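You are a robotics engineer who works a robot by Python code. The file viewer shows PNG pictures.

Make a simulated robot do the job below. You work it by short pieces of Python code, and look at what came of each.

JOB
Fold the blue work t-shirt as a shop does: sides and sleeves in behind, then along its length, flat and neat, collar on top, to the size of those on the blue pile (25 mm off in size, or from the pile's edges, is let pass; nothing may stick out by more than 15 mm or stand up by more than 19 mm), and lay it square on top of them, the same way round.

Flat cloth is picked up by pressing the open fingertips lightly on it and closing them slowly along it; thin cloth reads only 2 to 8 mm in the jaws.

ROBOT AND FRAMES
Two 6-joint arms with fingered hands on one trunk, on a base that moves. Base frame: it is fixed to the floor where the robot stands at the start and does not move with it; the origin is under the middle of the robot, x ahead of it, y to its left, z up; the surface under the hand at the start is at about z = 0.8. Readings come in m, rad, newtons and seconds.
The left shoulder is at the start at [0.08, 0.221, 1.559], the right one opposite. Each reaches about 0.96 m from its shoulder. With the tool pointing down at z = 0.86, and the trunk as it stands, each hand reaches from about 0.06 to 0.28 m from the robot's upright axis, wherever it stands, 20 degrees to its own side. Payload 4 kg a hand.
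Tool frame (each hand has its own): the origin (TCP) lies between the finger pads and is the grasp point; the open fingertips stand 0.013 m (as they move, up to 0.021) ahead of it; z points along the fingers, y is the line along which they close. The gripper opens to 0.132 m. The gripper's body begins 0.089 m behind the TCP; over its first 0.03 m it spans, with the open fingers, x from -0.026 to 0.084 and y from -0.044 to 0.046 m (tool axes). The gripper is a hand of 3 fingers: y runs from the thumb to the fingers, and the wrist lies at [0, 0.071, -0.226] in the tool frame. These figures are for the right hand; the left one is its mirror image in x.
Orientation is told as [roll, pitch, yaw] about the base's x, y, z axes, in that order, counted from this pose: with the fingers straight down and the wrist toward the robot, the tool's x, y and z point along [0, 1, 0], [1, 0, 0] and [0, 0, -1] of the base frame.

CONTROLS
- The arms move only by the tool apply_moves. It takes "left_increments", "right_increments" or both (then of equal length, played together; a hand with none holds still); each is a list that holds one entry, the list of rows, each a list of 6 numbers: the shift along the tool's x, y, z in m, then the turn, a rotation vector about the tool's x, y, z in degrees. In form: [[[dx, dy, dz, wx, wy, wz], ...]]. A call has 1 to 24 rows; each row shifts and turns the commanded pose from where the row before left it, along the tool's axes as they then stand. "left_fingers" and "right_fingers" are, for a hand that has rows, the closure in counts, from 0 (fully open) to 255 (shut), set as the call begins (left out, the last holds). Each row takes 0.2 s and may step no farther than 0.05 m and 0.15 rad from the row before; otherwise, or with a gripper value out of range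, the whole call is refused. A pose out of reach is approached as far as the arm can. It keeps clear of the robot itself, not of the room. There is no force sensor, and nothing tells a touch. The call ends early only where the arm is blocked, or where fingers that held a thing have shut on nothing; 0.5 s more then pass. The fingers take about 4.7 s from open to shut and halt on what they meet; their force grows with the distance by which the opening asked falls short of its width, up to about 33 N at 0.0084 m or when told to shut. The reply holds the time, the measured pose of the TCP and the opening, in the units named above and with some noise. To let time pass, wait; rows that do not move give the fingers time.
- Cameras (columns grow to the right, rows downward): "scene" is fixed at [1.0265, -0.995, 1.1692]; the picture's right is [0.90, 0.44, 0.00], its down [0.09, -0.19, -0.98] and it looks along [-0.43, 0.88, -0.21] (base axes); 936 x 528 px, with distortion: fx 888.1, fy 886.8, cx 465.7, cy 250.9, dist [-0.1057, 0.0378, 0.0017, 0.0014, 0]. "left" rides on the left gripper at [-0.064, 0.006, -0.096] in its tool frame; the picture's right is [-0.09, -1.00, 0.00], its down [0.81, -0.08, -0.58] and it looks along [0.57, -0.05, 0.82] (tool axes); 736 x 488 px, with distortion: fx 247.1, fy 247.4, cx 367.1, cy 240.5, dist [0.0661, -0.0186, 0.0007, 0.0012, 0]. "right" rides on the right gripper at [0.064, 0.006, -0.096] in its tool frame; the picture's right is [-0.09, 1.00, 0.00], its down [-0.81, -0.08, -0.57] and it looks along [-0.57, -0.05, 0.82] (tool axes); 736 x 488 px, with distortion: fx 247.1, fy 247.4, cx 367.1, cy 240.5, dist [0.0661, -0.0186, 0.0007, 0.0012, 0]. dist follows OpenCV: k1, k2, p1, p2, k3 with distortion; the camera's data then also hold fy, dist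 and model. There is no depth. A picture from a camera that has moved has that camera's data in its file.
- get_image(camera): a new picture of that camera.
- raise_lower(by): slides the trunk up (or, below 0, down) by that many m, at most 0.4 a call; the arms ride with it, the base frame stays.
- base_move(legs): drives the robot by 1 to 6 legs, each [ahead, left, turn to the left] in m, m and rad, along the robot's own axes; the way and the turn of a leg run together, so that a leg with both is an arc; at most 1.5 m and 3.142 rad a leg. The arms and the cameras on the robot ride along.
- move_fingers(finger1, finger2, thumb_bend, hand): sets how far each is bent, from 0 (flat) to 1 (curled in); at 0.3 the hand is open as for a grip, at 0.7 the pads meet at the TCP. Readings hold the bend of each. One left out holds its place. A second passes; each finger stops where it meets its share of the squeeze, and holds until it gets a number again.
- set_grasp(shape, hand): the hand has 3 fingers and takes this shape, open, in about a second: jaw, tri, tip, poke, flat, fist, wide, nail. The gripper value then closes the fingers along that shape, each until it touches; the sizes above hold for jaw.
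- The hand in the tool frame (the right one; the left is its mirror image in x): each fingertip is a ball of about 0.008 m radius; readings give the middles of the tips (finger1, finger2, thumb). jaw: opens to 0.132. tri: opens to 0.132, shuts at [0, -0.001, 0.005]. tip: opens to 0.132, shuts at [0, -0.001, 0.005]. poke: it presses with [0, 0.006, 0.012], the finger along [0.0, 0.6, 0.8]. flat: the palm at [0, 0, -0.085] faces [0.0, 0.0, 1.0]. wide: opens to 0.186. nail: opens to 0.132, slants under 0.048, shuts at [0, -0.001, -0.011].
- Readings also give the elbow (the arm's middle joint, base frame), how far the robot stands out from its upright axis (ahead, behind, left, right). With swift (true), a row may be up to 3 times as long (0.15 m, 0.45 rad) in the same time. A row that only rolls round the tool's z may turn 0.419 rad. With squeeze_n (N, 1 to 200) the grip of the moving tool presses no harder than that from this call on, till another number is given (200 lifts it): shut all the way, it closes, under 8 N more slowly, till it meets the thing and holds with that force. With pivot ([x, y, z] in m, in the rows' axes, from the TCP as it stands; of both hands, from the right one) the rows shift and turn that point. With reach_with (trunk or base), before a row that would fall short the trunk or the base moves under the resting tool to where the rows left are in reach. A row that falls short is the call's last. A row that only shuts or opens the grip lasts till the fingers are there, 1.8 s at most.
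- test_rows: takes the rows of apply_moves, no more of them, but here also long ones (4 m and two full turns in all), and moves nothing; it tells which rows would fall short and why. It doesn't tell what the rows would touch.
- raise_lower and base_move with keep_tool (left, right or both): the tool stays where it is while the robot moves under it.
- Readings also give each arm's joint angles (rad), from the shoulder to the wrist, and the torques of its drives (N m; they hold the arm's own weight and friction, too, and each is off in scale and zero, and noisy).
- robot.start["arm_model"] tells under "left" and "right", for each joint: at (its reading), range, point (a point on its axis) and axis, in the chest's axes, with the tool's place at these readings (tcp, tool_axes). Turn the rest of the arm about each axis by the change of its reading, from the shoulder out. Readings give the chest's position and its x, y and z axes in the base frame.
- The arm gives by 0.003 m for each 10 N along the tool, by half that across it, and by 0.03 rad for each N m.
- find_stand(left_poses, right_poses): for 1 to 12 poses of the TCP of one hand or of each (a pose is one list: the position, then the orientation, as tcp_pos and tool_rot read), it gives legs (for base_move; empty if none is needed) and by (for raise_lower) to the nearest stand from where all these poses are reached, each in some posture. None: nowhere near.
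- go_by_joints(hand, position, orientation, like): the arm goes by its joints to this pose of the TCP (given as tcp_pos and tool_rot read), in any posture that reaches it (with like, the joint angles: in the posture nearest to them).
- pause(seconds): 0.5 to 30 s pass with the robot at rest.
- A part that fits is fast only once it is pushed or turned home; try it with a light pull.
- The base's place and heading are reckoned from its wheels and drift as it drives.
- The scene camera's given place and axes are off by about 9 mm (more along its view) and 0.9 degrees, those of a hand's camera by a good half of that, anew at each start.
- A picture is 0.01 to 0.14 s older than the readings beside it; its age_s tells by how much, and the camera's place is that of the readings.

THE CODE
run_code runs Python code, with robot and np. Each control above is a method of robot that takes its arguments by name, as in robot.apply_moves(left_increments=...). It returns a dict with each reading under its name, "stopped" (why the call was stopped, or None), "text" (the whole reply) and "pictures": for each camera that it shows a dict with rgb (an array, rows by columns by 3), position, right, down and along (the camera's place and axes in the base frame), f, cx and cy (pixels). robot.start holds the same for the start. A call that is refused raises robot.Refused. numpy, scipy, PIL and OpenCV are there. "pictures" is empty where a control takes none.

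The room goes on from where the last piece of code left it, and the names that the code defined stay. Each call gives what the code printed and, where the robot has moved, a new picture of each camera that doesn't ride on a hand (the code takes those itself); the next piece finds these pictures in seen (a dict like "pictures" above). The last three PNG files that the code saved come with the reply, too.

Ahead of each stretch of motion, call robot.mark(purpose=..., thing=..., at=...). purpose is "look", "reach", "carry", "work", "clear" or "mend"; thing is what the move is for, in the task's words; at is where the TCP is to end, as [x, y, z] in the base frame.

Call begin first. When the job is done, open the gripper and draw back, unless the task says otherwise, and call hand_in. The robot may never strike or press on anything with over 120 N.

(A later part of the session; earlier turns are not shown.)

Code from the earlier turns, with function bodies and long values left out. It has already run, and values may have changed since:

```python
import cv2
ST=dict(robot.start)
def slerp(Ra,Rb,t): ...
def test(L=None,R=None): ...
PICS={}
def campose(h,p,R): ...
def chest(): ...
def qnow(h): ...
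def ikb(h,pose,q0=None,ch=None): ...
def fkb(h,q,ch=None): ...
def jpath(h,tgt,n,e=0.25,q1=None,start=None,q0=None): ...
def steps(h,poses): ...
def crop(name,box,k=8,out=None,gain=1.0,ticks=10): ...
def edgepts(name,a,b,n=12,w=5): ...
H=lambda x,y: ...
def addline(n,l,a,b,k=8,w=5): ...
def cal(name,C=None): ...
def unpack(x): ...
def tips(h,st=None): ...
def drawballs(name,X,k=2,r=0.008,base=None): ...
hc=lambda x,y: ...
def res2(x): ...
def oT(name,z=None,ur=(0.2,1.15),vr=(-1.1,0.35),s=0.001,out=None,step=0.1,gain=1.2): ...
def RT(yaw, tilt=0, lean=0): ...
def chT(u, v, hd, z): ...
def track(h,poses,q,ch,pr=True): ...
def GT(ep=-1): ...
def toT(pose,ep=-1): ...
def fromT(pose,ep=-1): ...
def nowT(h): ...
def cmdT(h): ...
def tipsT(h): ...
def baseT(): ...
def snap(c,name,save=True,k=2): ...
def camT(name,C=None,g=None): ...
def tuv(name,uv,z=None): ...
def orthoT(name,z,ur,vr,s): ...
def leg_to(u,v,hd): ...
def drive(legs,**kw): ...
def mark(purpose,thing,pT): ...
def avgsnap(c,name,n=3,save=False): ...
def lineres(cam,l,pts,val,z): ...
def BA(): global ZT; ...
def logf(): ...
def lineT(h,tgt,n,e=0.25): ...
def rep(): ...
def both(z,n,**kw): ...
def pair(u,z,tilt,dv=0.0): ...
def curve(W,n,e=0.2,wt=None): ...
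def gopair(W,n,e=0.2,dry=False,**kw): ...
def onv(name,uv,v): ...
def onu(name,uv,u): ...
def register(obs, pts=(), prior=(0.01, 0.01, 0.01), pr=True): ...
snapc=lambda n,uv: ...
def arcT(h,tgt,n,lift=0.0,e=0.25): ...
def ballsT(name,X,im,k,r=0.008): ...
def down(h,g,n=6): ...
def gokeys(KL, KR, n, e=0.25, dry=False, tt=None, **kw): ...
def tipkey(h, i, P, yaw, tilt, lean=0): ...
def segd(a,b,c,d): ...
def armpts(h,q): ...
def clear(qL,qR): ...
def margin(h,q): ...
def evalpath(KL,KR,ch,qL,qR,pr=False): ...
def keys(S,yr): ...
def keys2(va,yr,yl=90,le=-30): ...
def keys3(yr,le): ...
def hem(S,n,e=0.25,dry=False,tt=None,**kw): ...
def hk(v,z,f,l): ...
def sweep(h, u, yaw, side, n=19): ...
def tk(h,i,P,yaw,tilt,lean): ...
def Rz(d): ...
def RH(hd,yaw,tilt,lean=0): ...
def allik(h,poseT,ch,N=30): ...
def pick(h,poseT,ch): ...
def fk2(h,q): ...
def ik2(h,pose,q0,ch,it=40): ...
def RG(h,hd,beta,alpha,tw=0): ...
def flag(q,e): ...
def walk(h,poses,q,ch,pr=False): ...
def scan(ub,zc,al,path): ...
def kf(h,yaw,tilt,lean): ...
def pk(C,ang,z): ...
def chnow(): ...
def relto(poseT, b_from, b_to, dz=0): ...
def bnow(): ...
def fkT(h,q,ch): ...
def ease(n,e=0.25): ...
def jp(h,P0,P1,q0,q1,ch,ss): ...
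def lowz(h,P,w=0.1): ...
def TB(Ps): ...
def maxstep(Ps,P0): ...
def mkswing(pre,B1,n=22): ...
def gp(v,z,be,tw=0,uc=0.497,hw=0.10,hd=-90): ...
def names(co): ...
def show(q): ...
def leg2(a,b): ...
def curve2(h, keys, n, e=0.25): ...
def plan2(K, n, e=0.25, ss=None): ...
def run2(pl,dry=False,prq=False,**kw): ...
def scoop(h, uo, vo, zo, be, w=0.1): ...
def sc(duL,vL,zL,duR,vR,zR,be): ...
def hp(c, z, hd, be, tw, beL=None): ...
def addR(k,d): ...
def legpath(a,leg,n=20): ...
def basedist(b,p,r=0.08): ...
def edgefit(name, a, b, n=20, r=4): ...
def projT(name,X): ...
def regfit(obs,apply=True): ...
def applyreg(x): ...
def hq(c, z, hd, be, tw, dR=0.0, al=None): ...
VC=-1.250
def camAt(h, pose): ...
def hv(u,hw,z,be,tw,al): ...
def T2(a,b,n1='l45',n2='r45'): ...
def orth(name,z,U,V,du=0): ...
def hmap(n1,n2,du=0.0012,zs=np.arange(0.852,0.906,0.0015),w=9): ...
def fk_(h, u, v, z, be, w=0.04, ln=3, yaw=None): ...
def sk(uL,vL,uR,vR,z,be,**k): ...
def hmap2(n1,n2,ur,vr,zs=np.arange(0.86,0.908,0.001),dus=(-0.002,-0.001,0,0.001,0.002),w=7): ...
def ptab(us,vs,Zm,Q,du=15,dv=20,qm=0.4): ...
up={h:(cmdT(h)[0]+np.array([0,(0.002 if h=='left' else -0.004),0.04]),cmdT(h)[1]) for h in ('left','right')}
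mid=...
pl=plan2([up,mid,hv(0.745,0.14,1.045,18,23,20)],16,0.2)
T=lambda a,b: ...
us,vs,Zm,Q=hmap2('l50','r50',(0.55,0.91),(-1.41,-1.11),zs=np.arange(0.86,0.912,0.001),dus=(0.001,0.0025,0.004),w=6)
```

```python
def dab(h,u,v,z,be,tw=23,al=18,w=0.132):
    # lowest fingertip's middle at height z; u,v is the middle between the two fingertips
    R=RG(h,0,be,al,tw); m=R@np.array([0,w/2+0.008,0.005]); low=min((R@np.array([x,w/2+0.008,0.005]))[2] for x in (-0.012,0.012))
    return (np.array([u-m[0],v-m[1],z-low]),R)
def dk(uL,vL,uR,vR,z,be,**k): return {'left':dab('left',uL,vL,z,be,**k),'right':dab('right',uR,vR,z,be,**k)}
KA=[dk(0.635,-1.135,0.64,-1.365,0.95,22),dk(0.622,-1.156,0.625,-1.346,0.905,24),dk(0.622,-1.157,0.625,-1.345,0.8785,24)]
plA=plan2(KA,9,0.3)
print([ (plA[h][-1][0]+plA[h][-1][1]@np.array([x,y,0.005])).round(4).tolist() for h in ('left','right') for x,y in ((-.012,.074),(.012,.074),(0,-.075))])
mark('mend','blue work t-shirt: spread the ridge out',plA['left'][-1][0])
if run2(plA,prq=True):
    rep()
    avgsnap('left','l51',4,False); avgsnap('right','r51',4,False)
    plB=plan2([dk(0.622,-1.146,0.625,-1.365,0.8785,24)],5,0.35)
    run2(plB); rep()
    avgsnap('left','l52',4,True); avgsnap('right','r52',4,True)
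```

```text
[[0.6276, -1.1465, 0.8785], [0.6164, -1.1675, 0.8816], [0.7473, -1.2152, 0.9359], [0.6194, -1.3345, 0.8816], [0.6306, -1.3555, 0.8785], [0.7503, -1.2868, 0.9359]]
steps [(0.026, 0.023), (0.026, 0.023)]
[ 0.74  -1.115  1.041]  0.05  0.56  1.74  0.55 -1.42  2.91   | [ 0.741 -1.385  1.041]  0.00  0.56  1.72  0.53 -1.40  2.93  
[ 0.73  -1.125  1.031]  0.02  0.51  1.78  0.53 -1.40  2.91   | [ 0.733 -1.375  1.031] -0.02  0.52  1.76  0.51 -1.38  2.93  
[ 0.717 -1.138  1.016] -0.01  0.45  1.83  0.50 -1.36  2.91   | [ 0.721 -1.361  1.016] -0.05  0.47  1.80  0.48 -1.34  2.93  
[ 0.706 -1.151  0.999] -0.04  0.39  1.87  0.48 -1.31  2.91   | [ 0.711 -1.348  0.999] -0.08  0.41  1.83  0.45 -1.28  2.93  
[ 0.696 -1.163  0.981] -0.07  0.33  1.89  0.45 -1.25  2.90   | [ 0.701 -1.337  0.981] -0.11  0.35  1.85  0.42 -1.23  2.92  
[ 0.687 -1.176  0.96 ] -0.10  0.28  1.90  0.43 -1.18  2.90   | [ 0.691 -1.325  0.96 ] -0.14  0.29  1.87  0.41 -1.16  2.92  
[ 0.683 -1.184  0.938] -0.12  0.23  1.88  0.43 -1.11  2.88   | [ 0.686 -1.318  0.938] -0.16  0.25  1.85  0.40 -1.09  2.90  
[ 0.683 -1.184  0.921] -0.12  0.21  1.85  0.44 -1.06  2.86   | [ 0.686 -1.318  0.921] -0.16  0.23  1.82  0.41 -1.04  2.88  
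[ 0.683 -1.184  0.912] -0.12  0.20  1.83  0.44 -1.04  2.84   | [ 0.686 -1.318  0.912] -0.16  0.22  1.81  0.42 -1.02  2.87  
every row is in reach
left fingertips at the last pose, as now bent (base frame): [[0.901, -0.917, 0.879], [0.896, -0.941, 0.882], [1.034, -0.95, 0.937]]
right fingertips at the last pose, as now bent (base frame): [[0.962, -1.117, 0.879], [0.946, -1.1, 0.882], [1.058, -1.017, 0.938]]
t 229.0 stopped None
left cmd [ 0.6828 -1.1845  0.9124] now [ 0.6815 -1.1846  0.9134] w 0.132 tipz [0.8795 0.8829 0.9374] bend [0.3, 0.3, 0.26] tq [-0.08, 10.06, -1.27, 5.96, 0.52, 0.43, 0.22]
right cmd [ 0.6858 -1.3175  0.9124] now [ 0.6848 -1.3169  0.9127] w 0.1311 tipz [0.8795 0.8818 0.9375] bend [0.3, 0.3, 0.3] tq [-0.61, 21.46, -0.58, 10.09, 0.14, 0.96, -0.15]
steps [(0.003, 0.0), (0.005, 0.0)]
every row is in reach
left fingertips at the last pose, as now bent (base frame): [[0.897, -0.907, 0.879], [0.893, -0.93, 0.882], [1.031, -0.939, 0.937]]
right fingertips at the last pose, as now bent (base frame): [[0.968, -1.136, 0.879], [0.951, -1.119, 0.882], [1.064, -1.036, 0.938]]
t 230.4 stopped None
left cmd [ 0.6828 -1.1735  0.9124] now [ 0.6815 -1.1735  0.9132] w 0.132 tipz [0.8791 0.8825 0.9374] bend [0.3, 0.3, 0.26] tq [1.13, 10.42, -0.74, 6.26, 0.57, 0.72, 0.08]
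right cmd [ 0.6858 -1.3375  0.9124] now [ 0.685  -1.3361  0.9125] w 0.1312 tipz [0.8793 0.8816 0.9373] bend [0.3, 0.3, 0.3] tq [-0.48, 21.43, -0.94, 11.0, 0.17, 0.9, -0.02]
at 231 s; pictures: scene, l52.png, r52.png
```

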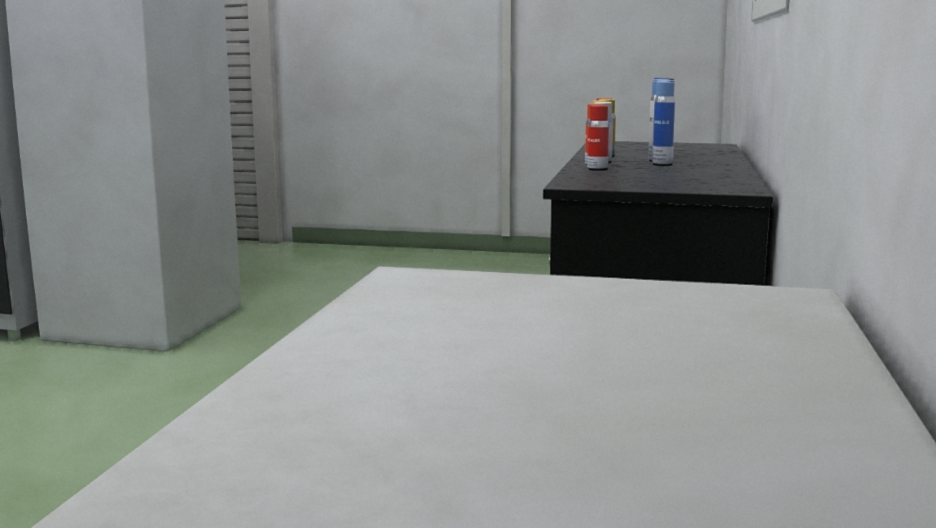

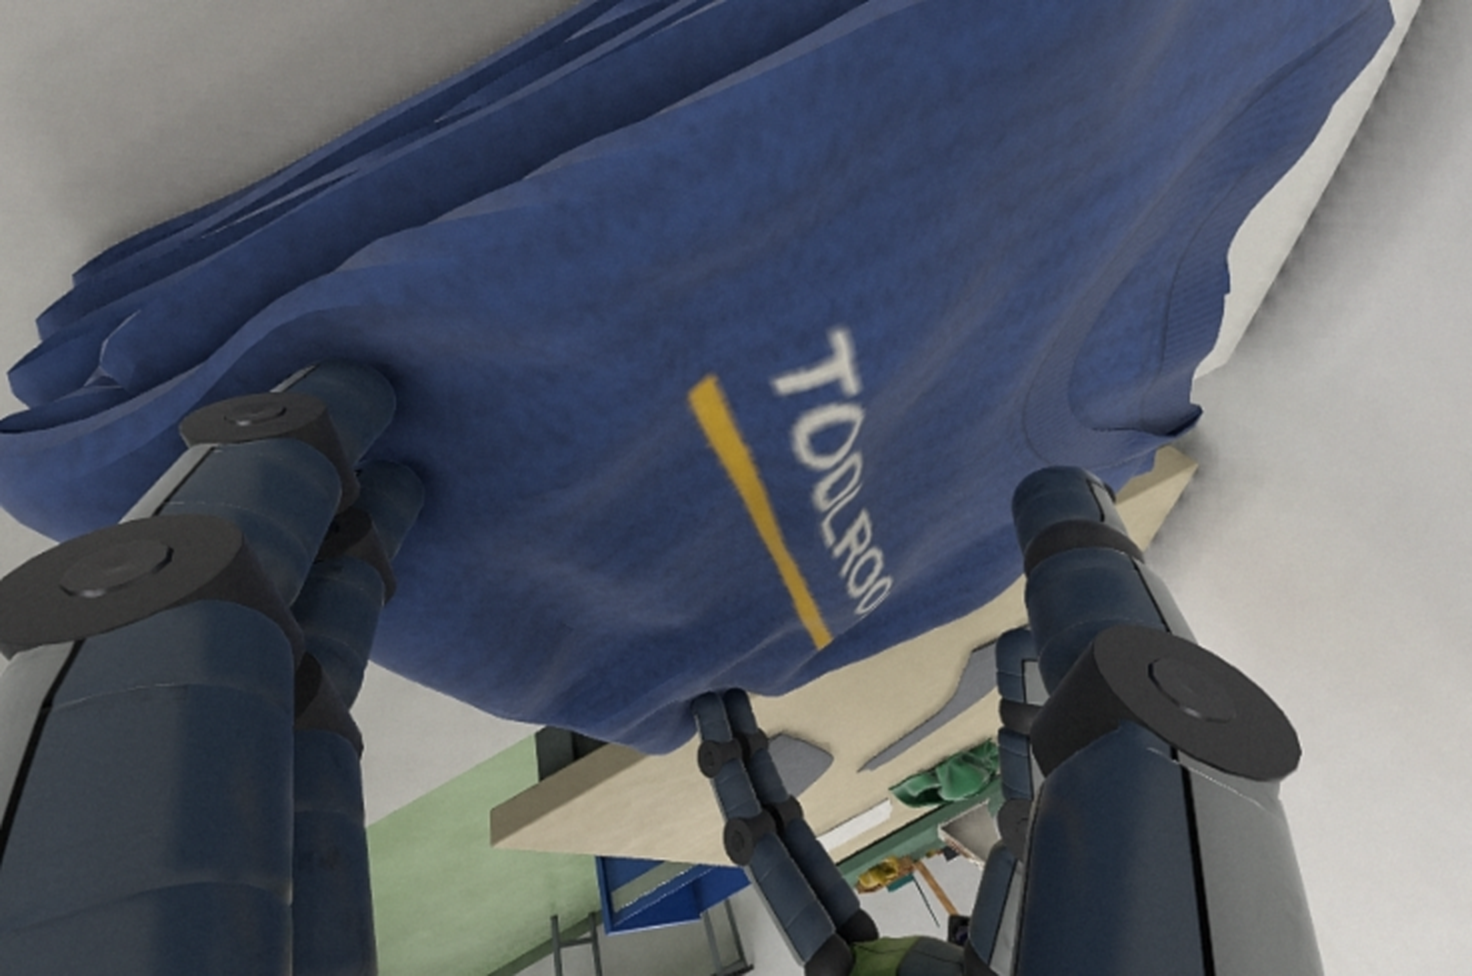

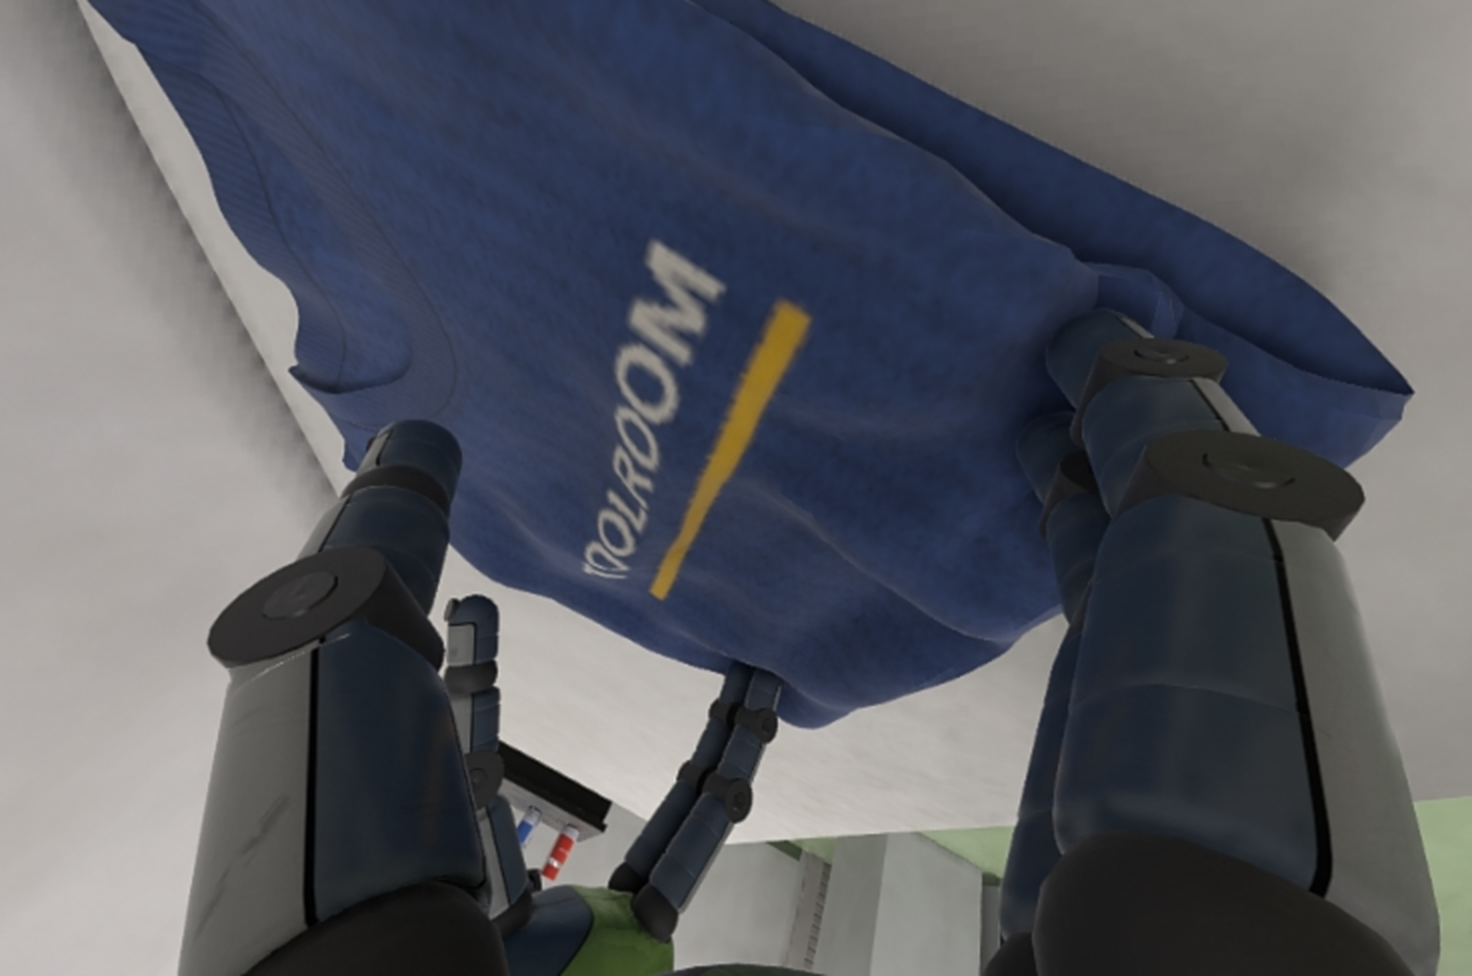

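```python
def yellow(name):
    im=np.asarray(PICS[name]['rgb']).astype(float); m=(im[...,0]>im[...,2]+35)&(im[...,1]>im[...,2]+15)&(im[...,0]>im[...,1]+8)&(im[...,2]<75)
    n,lab,st,_=cv2.connectedComponentsWithStats(m.astype(np.uint8)); k=1+np.argmax(st[1:,4]); yy,xx=np.nonzero(lab==k)
    X=tuv(name,list(zip(xx.astype(float),yy.astype(float))),0.879); v=X[:,1]; a,b=np.percentile(v,[0.5,99.5])
    return [round(float(x),4) for x in (X[v>b-0.006,0].mean(),b,X[v<a+0.006,0].mean(),a)]
for n in ('l50','l51','l52','r50','r51','r52'): print(n,yellow(n))
us,vs,Zm,Q=hmap2('l52','r52',(0.55,0.91),(-1.41,-1.11),zs=np.arange(0.865,0.906,0.001),dus=(0,0.0015,0.003),w=7)
ptab(us,vs,Zm,Q,du=15,dv=15,qm=0.45)
print('ridge at fold',T2((505,716),(1005,648),'l52','r52'))
oT('l52',0.88,(0.53,0.93),(-1.43,-1.08),0.0004,out='o1.png',step=0.02,gain=1.7)
oT('r52',0.88,(0.53,0.93),(-1.43,-1.08),0.0004,out='o2.png',step=0.02,gain=1.9)
```

```text
l50 [0.5691, -3.1313, -9.1035, -129.7026]
l51 [0.6898, -1.1769, 0.6894, -1.3406]
l52 [0.6892, -1.1751, 0.6873, -1.3602]
r50 [0.684, -1.284, 0.6893, -1.3488]
r51 [0.6883, -1.1801, 0.688, -1.3486]
r52 [0.6879, -1.1765, 0.6866, -1.3504]
score 0.36863738 du 0.0015
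       -1.11 -1.12 -1.14 -1.15 -1.17 -1.18 -1.20 -1.21 -1.23 -1.24 -1.26 -1.27 -1.29 -1.30 -1.32 -1.33 -1.35 -1.36 -1.38 -1.39
0.910      .     .     .     .     .     .     .    20    20    20    20    20    20     .     .     .     .     .     .     .
0.895      .     .     .     .     .     .     .     .    20    20    20     .     .     .     .     .     .     .     .     .
0.880      .     .     .     .     .     .     .     .    19     .    20     .     .     .     .     .     .     .     .     .
0.865      .     .     .     .     .     .    11     .    19     .     .    19     .     .     .     .     .     .     .     .
0.850      .     .     .     .     .    42    11    11     .     .     .     .     .     .     .     .     .     .     .     .
0.835      .     .     .     .     .    47     .    11    48     .     .     .     .     .     .     .     .     .     .     .
0.820      .     .     .     .     .     .     .     .    19     .     .     .     .     .     .     .     .     .     .     .
0.805      .     .     .     .     .     .     .     .     .     .     .     .     .     .     .     .     .     .     .     .
0.790      .     .     .     .     .     .     .     .     .     .     .     .     .     .     .     .     .     .     .     .
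0.775      .     .     .     .     .     .     .     .    24     .     .     .     .     .     .    19     .     .     .     .
0.760      .     .     .     .     .     .     .     .    20     .     .     .     .     .     .    24     .     .     .     .
0.745      .     .     .     .     .    28    31     .     .     .    29     .     .     .    17     .     .     .     .     .
0.730      .     .     .     .    33    32    37    35    33     .    50    32    33    35    35     .     .     .     .     .
0.715      .     .     .     .     .    27     .    29    18     .    50     .     .     .     .     .     .     .     .    11
0.700      .     .     .     .     .    27    28    29    18    19    15    34    39    31    38    23     .     .     .    11
0.685     30     .     .     .    26    26    29    29    29    29    34    26    31    31    35    30    30    30     .     .
0.670     28     .     .     .     .    27    29    43    42    28    24    30    25    38    38    31    30     .     .     .
0.655     11    16     .     .     .     .     .     .     .     .     .     .     .     .     .    24     .     .    50     .
0.640      .     .     .     .     .     .     .     .     .     .     .     .     .     .     .     .     .     .     .     .
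0.625      .     .     .     .     .     .     .    29     .     .     .     .     .     .     .     .     .     .     .     .
0.610      .     .     .     .     .     .     .     .     .     .     .     .     .     .     .     .     .     .     .     .
0.595      .     .     .     .     .     .    51    39    39    43     .     .     .     .     .     .     .     .     .     .
0.580      .     .     .     .     .     .     .    34    32    34    33    31     .     .     .     .     .     .     .     .
0.565      .     .     .     .     .     .     .    27    30    34    33     .     .     .     .     .     .     .     .     .
ridge at fold ([0.5643, -1.2705, 0.878], 1.0)
at 231 s; pictures: o1.png, o2.png
```

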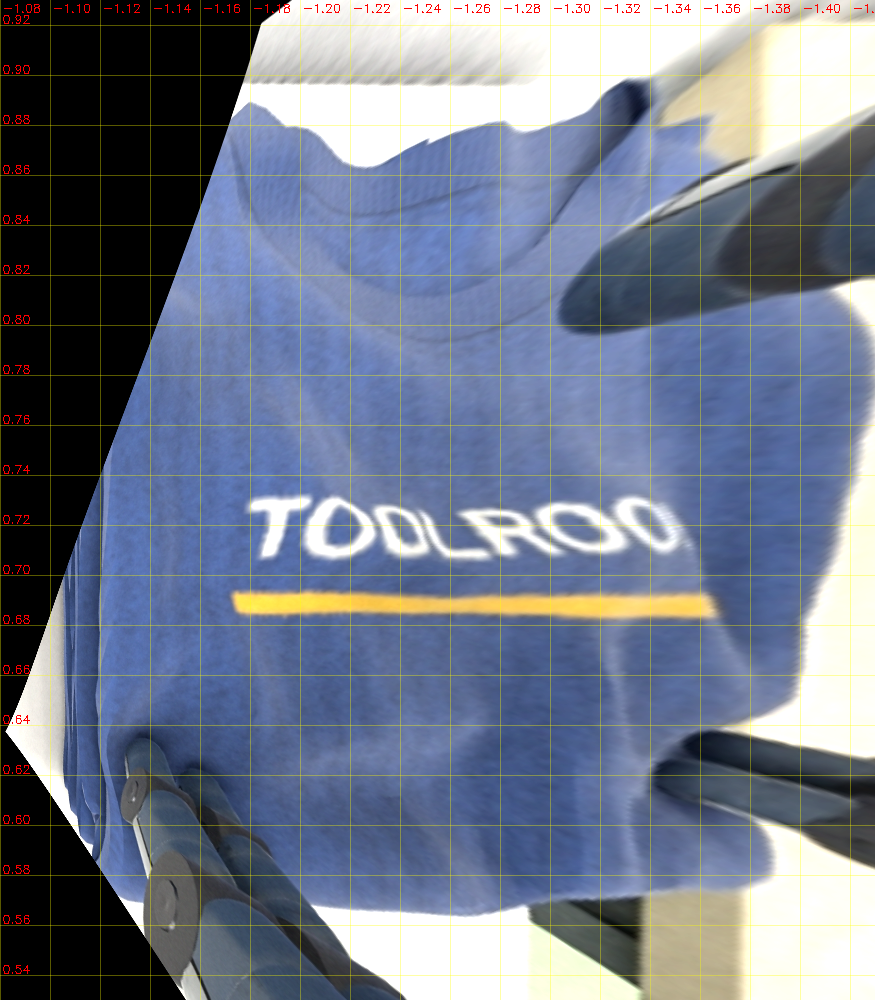

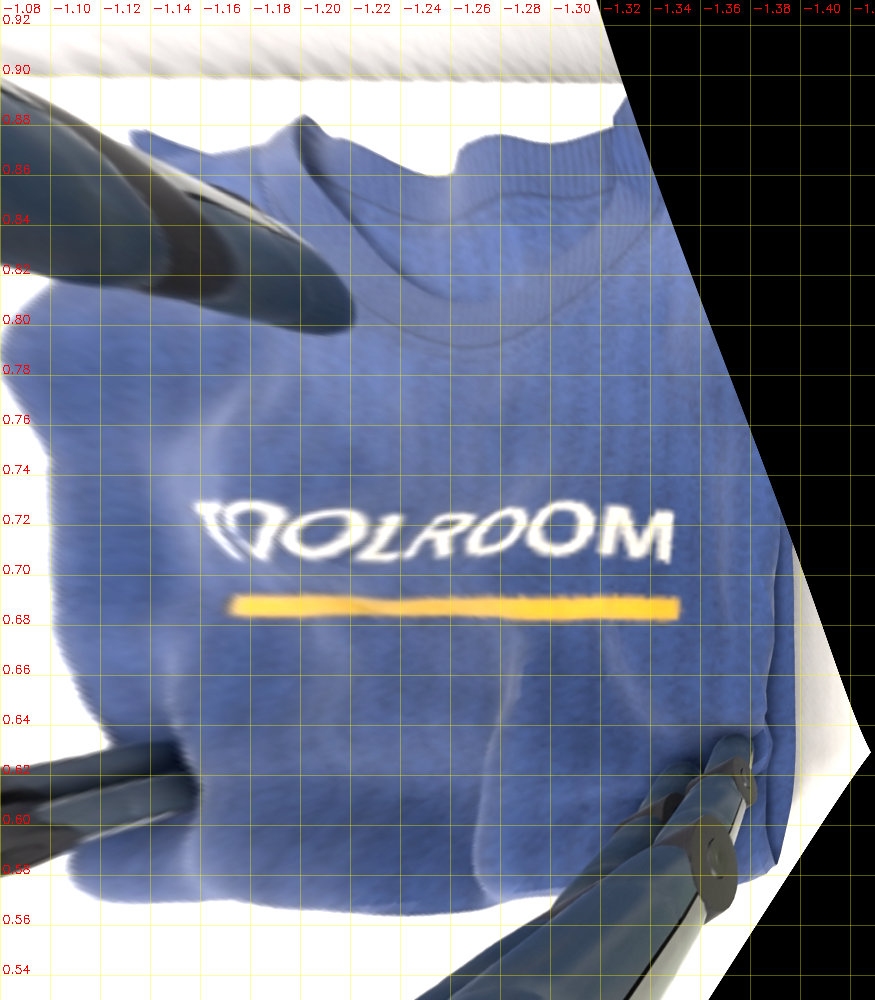

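```python
mark('mend','blue work t-shirt: spread the ridge out',dk(0.62,-1.140,0.621,-1.378,0.8785,24)['left'][0])
plB=plan2([dk(0.620,-1.140,0.621,-1.378,0.878,24)],4,0.35)
plC=plan2([dk(0.620,-1.140,0.621,-1.378,0.878,24)],4,0.35)
up=dk(0.635,-1.140,0.636,-1.378,0.925,24)
for h in plB:
    p0=plB[h][-1][0]; p1=up[h][0]
    plB[h]+=[(np.array([p0[0]+(p1[0]-p0[0])*a,p0[1],p0[2]+(p1[2]-p0[2])*b]),plB[h][-1][1]) for a,b in ((0,0.12),(0.1,0.45),(0.5,0.82),(1,1))]
run2(plB); rep()
avgsnap('left','l53',8,True); avgsnap('right','r53',8,True)
```

```text
steps [(0.018, 0.0), (0.018, 0.0)]
every row is in reach
left fingertips at the last pose, as now bent (base frame): [[0.908, -0.897, 0.925], [0.904, -0.921, 0.928], [1.042, -0.93, 0.984]]
right fingertips at the last pose, as now bent (base frame): [[0.982, -1.146, 0.925], [0.966, -1.129, 0.928], [1.078, -1.045, 0.984]]
t 232.8 stopped None
left cmd [ 0.6958 -1.1675  0.9589] now [ 0.6951 -1.1677  0.9596] w 0.1313 tipz [0.9263 0.9289 0.9838] bend [0.3, 0.3, 0.26] tq [1.05, 11.21, -1.28, 7.19, 0.74, 1.14, 0.1]
right cmd [ 0.6968 -1.3505  0.9589] now [ 0.6958 -1.3499  0.9592] w 0.1311 tipz [0.926  0.9283 0.984 ] bend [0.3, 0.3, 0.3] tq [0.19, 22.51, -0.76, 10.15, 0.32, 0.89, -0.12]
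at 233 s; pictures: scene, l53.png, r53.png
```

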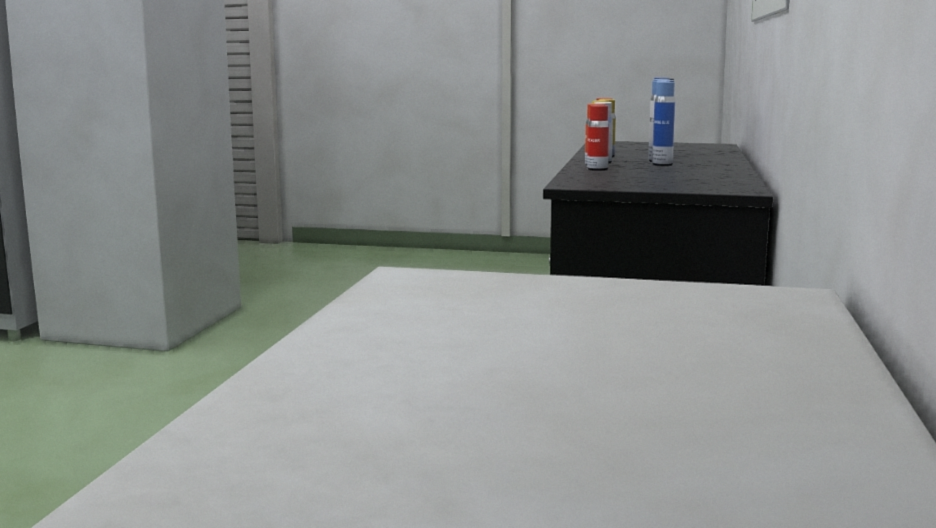

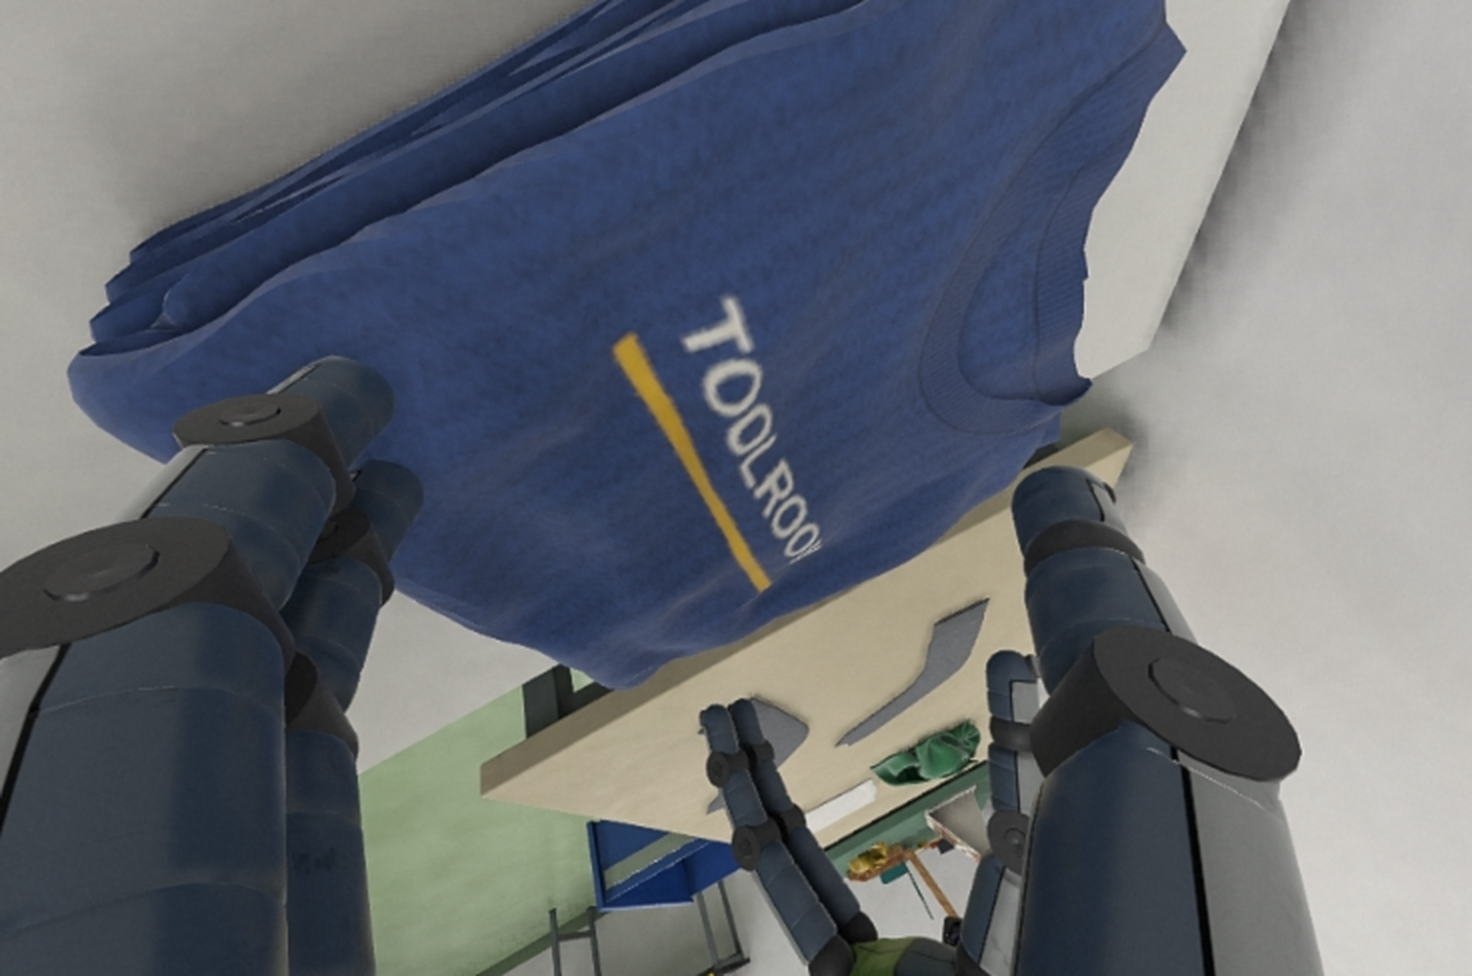

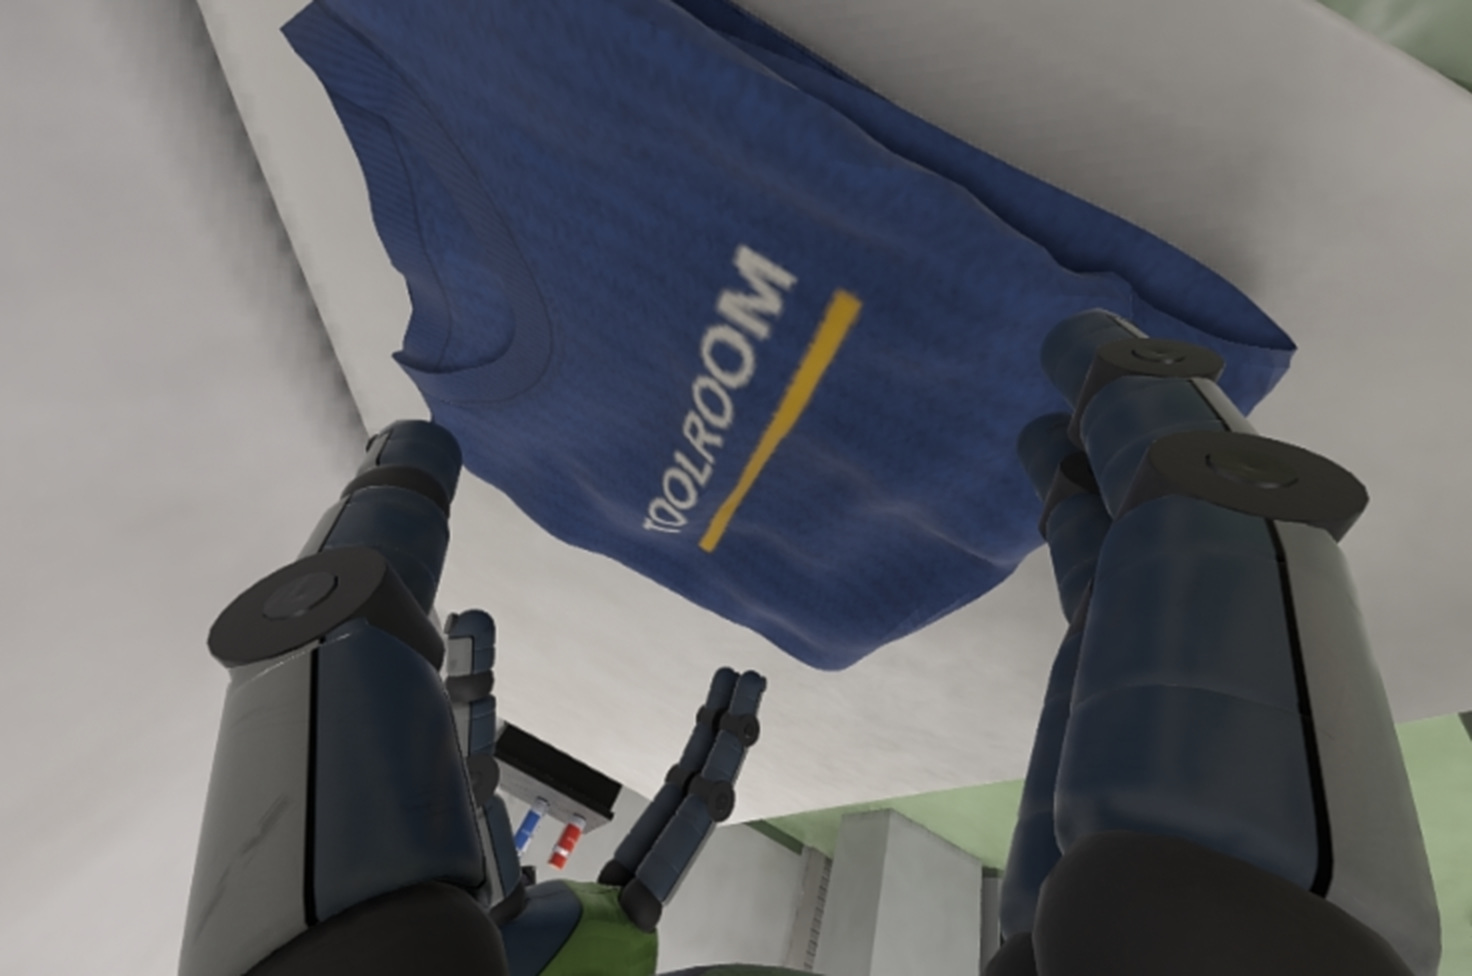

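```python
oT('l53',0.88,(0.53,0.93),(-1.45,-1.07),0.0004,out='o1.png',step=0.02,gain=1.7)
oT('r53',0.88,(0.53,0.93),(-1.45,-1.07),0.0004,out='o2.png',step=0.02,gain=1.9)
print(camT('l53')['position'],camT('r53')['position'])
us,vs,Zm,Q=hmap2('l53','r53',(0.55,0.91),(-1.41,-1.11),zs=np.arange(0.868,0.902,0.001),dus=(0,0.0015,0.003),w=7)
ptab(us,vs,Zm,Q,du=15,dv=15,qm=0.42)
```

```text
[ 0.697  -1.0911  1.0297] [ 0.69   -1.4291  1.0379]
score 0.49953297 du 0.0015
       -1.11 -1.12 -1.14 -1.15 -1.17 -1.18 -1.20 -1.21 -1.23 -1.24 -1.26 -1.27 -1.29 -1.30 -1.32 -1.33 -1.35 -1.36 -1.38 -1.39
0.910      .     .     .     .     .     .    41    41    41    41    41    41    41    19     .     .     .     .     .     .
0.895      .     .     .     .     .     .    41    41    41    41    41    41    41    18    19     .     .     .     .     .
0.880      .     .     .     .     .     .    48    21    20    48    17    20     .    18    19     .     .     .     .     .
0.865      .     .     .     .     .     .     .    20     .     .    17    18     .     .     .     .     .     .     .     .
0.850      .     .     .     .     .     .     .     .     .     .     .     .     .     .    21     .     .     .     .     .
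0.835      .     .     .     .     .     .     .    19    19    20     .     .     .     .     .     .     .    27     .     .
0.820      .     .     .     .     .    25     .     .    19    20    21     .     .    24    24    25     .     .     .     .
0.805      .     .     .     .     .    25    25     .    23    23    21    22    23    24    24    25     .     .     .     .
0.790      .     .     .     .     .    25    25    25    25    24    23    23    24    24    24    24     .     .     .     .
0.775      .     .     .     .     .     .     .    25    24    25     .     .     .    25    24    24     .     .     .     .
0.760      .     .     .     .     .     .     .     .    24    25    26    27    27    40    35    24    24     .     .     .
0.745      .     .     .    32    32    25    38    23    31    25    25    32    32    35    34    15    25     .     .     .
0.730      .     .     .     .    33    30    37    23    32    48    48    32    33    35    34    16    25    25     .     .
0.715     31     .     .     .     .    24    25    26     .     .     .     .     .     .     .    22    26    25    41     .
0.700     30    30     .     .    26    24    25    26    37    36    37    32    38    27    37    31    26     .     .    34
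0.685     30    30     .     .    26    26    27    26    26    31    37    32    32    33    36    30    29    29     .    34
0.670     30     .     .     .    26    25    23    19    25    24    24    25    32    27    31    30    28     .     .     .
0.655     29    29     .     .     .     .    15     .    27     .     .     .     .     .     .     .     .     .     .     .
0.640      .     .     .     .     .     .    16    27    27    27     .     .     .     .     .     .     .     .     .     .
0.625      .     .     .     .     .     .     .    26     .     .     .     .     .     .     .     .     .     .     .     .
0.610      .     .     .     .     .     .     .     .     .    22    22     .     .     .     .     .     .     .     .     .
0.595     30    30     .     .     .     .     .    44    48    47     .     .     .     .     .     .     .     .     .    34
0.580      .     .     .     .     .     .     .    43    40    35    31    28    28     .     .     .     .    43    43     .
0.565      .     .     .     .     .     .     .     .    33    33    30    28     .     .     .     .     .    42    42     .
at 233 s; pictures: o1.png, o2.png
```

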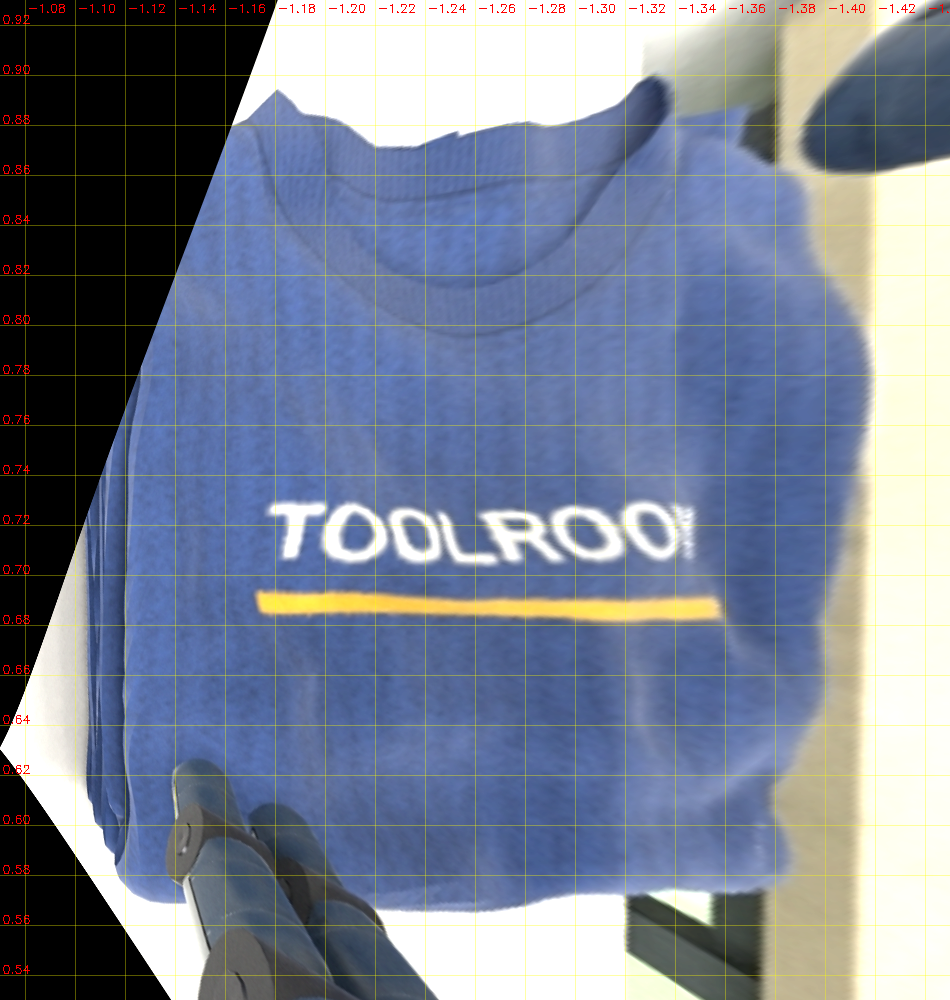

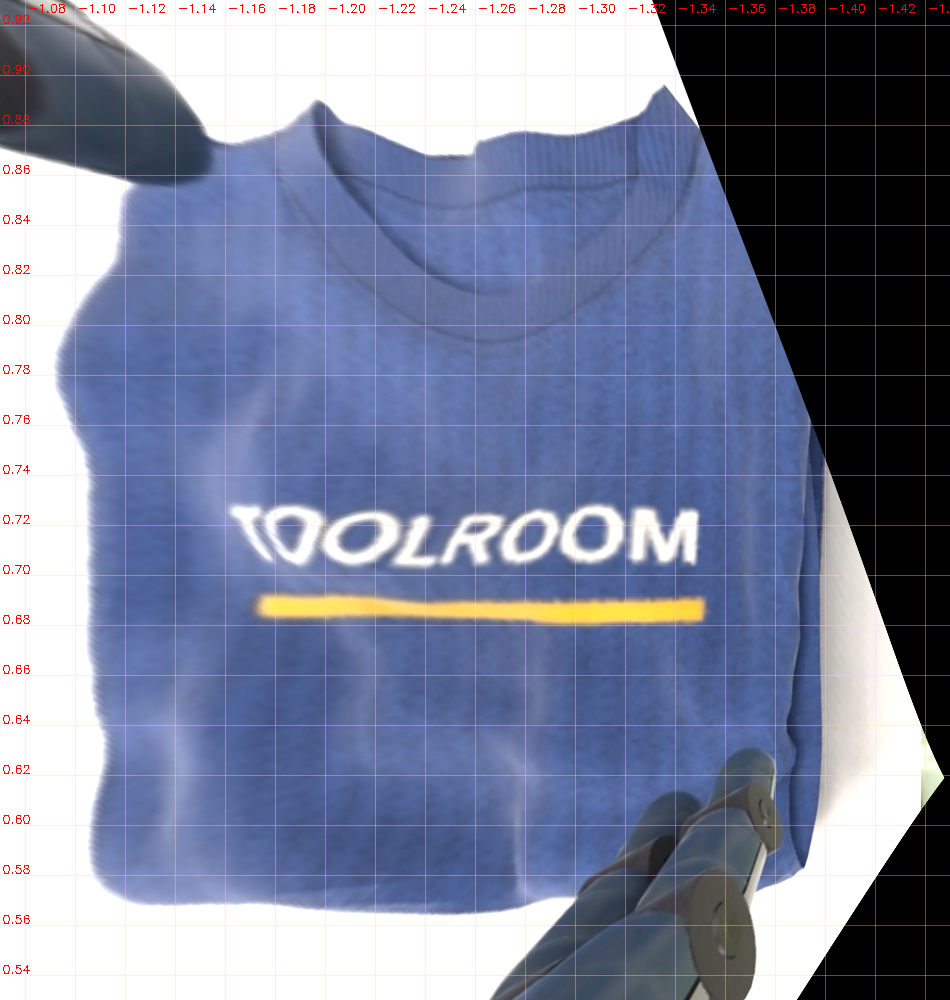

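```python
KA=[dk(0.74,-1.143,0.74,-1.373,0.935,28),dk(0.825,-1.146,0.825,-1.368,0.915,33),dk(0.838,-1.147,0.838,-1.367,0.877,34)]
plA=plan2(KA,10,0.3)
end=dk(0.855,-1.145,0.860,-1.367,0.877,36)
c_=chnow()
for h in end: print(flag(*ik2(h,end[h],qnow(h),c_)))
mark('work','blue work t-shirt: draw the shoulders over the hem',end['left'][0])
if run2(plA,prq=True):
    rep()
    avgsnap('left','l54',4,False); avgsnap('right','r54',4,False)
    run2(plan2([end],5,0.35)); rep()
    avgsnap('left','l55',4,True); avgsnap('right','r55',4,True)
```

```text
-0.06  0.74  0.93  0.83 -0.59  2.30  
-0.08  0.77  0.87  0.85 -0.57  2.27  
steps [(0.033, 0.03), (0.033, 0.03)]
[ 0.704 -1.168  0.961] -0.08  0.30  1.85  0.46 -1.15  2.86   | [ 0.705 -1.35   0.961] -0.09  0.31  1.84  0.46 -1.15  2.86  
[ 0.723 -1.168  0.966] -0.08  0.34  1.80  0.46 -1.13  2.84   | [ 0.724 -1.349  0.966] -0.09  0.35  1.78  0.47 -1.13  2.84  
[ 0.751 -1.169  0.97 ] -0.07  0.40  1.71  0.48 -1.09  2.82   | [ 0.751 -1.348  0.97 ] -0.08  0.41  1.70  0.48 -1.09  2.82  
[ 0.78  -1.17   0.972] -0.07  0.47  1.60  0.49 -1.04  2.78   | [ 0.78  -1.347  0.972] -0.08  0.47  1.59  0.49 -1.03  2.78  
[ 0.809 -1.171  0.972] -0.07  0.53  1.49  0.52 -0.98  2.74   | [ 0.809 -1.345  0.972] -0.08  0.54  1.48  0.52 -0.97  2.74  
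[ 0.842 -1.172  0.969] -0.07  0.60  1.35  0.55 -0.89  2.67   | [ 0.842 -1.343  0.969] -0.08  0.60  1.34  0.55 -0.88  2.67  
[ 0.87  -1.173  0.962] -0.07  0.66  1.21  0.61 -0.80  2.59   | [ 0.87  -1.341  0.962] -0.08  0.67  1.20  0.61 -0.79  2.59  
[ 0.885 -1.174  0.95 ] -0.07  0.69  1.12  0.66 -0.73  2.51   | [ 0.885 -1.34   0.95 ] -0.08  0.70  1.10  0.66 -0.72  2.51  
[ 0.891 -1.174  0.93 ] -0.07  0.69  1.04  0.72 -0.67  2.44   | [ 0.891 -1.34   0.93 ] -0.08  0.70  1.02  0.72 -0.66  2.43  
[ 0.892 -1.174  0.92 ] -0.07  0.70  1.01  0.75 -0.64  2.40   | [ 0.892 -1.34   0.92 ] -0.08  0.71  0.99  0.75 -0.63  2.39  
every row is in reach
left fingertips at the last pose, as now bent (base frame): [[1.106, -0.847, 0.878], [1.1, -0.871, 0.879], [1.228, -0.883, 0.956]]
right fingertips at the last pose, as now bent (base frame): [[1.174, -1.077, 0.878], [1.156, -1.061, 0.879], [1.258, -0.981, 0.957]]
t 235.3 stopped None
left cmd [ 0.8923 -1.1745  0.92  ] now [ 0.8913 -1.1748  0.9209] w 0.1313 tipz [0.878  0.8791 0.956 ] bend [0.3, 0.3, 0.26] tq [-0.04, 17.72, -1.18, 6.57, 0.64, 0.66, 0.2]
right cmd [ 0.8923 -1.3395  0.92  ] now [ 0.8915 -1.3389  0.9205] w 0.1311 tipz [0.8775 0.8786 0.9561] bend [0.3, 0.3, 0.3] tq [-0.46, 32.2, -0.83, 10.79, 0.4, 0.86, -0.18]
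steps [(0.004, 0.01), (0.006, 0.01)]
every row is in reach
left fingertips at the last pose, as now bent (base frame): [[1.121, -0.841, 0.878], [1.116, -0.864, 0.878], [1.241, -0.877, 0.96]]
right fingertips at the last pose, as now bent (base frame): [[1.195, -1.071, 0.878], [1.178, -1.054, 0.878], [1.276, -0.975, 0.96]]
t 237.8 stopped None
left cmd [ 0.9078 -1.1725  0.9216] now [ 0.9075 -1.1728  0.922 ] w 0.132 tipz [0.8778 0.8775 0.9587] bend [0.3, 0.29, 0.26] tq [0.78, 18.02, -1.17, 6.59, 0.65, 0.82, 0.04]
right cmd [ 0.9128 -1.3395  0.9216] now [ 0.9123 -1.3382  0.9222] w 0.1312 tipz [0.8777 0.8791 0.9597] bend [0.3, 0.3, 0.3] tq [-0.48, 33.75, -0.23, 10.65, 0.51, 0.84, -0.22]
at 238 s; pictures: scene, l55.png, r55.png
```

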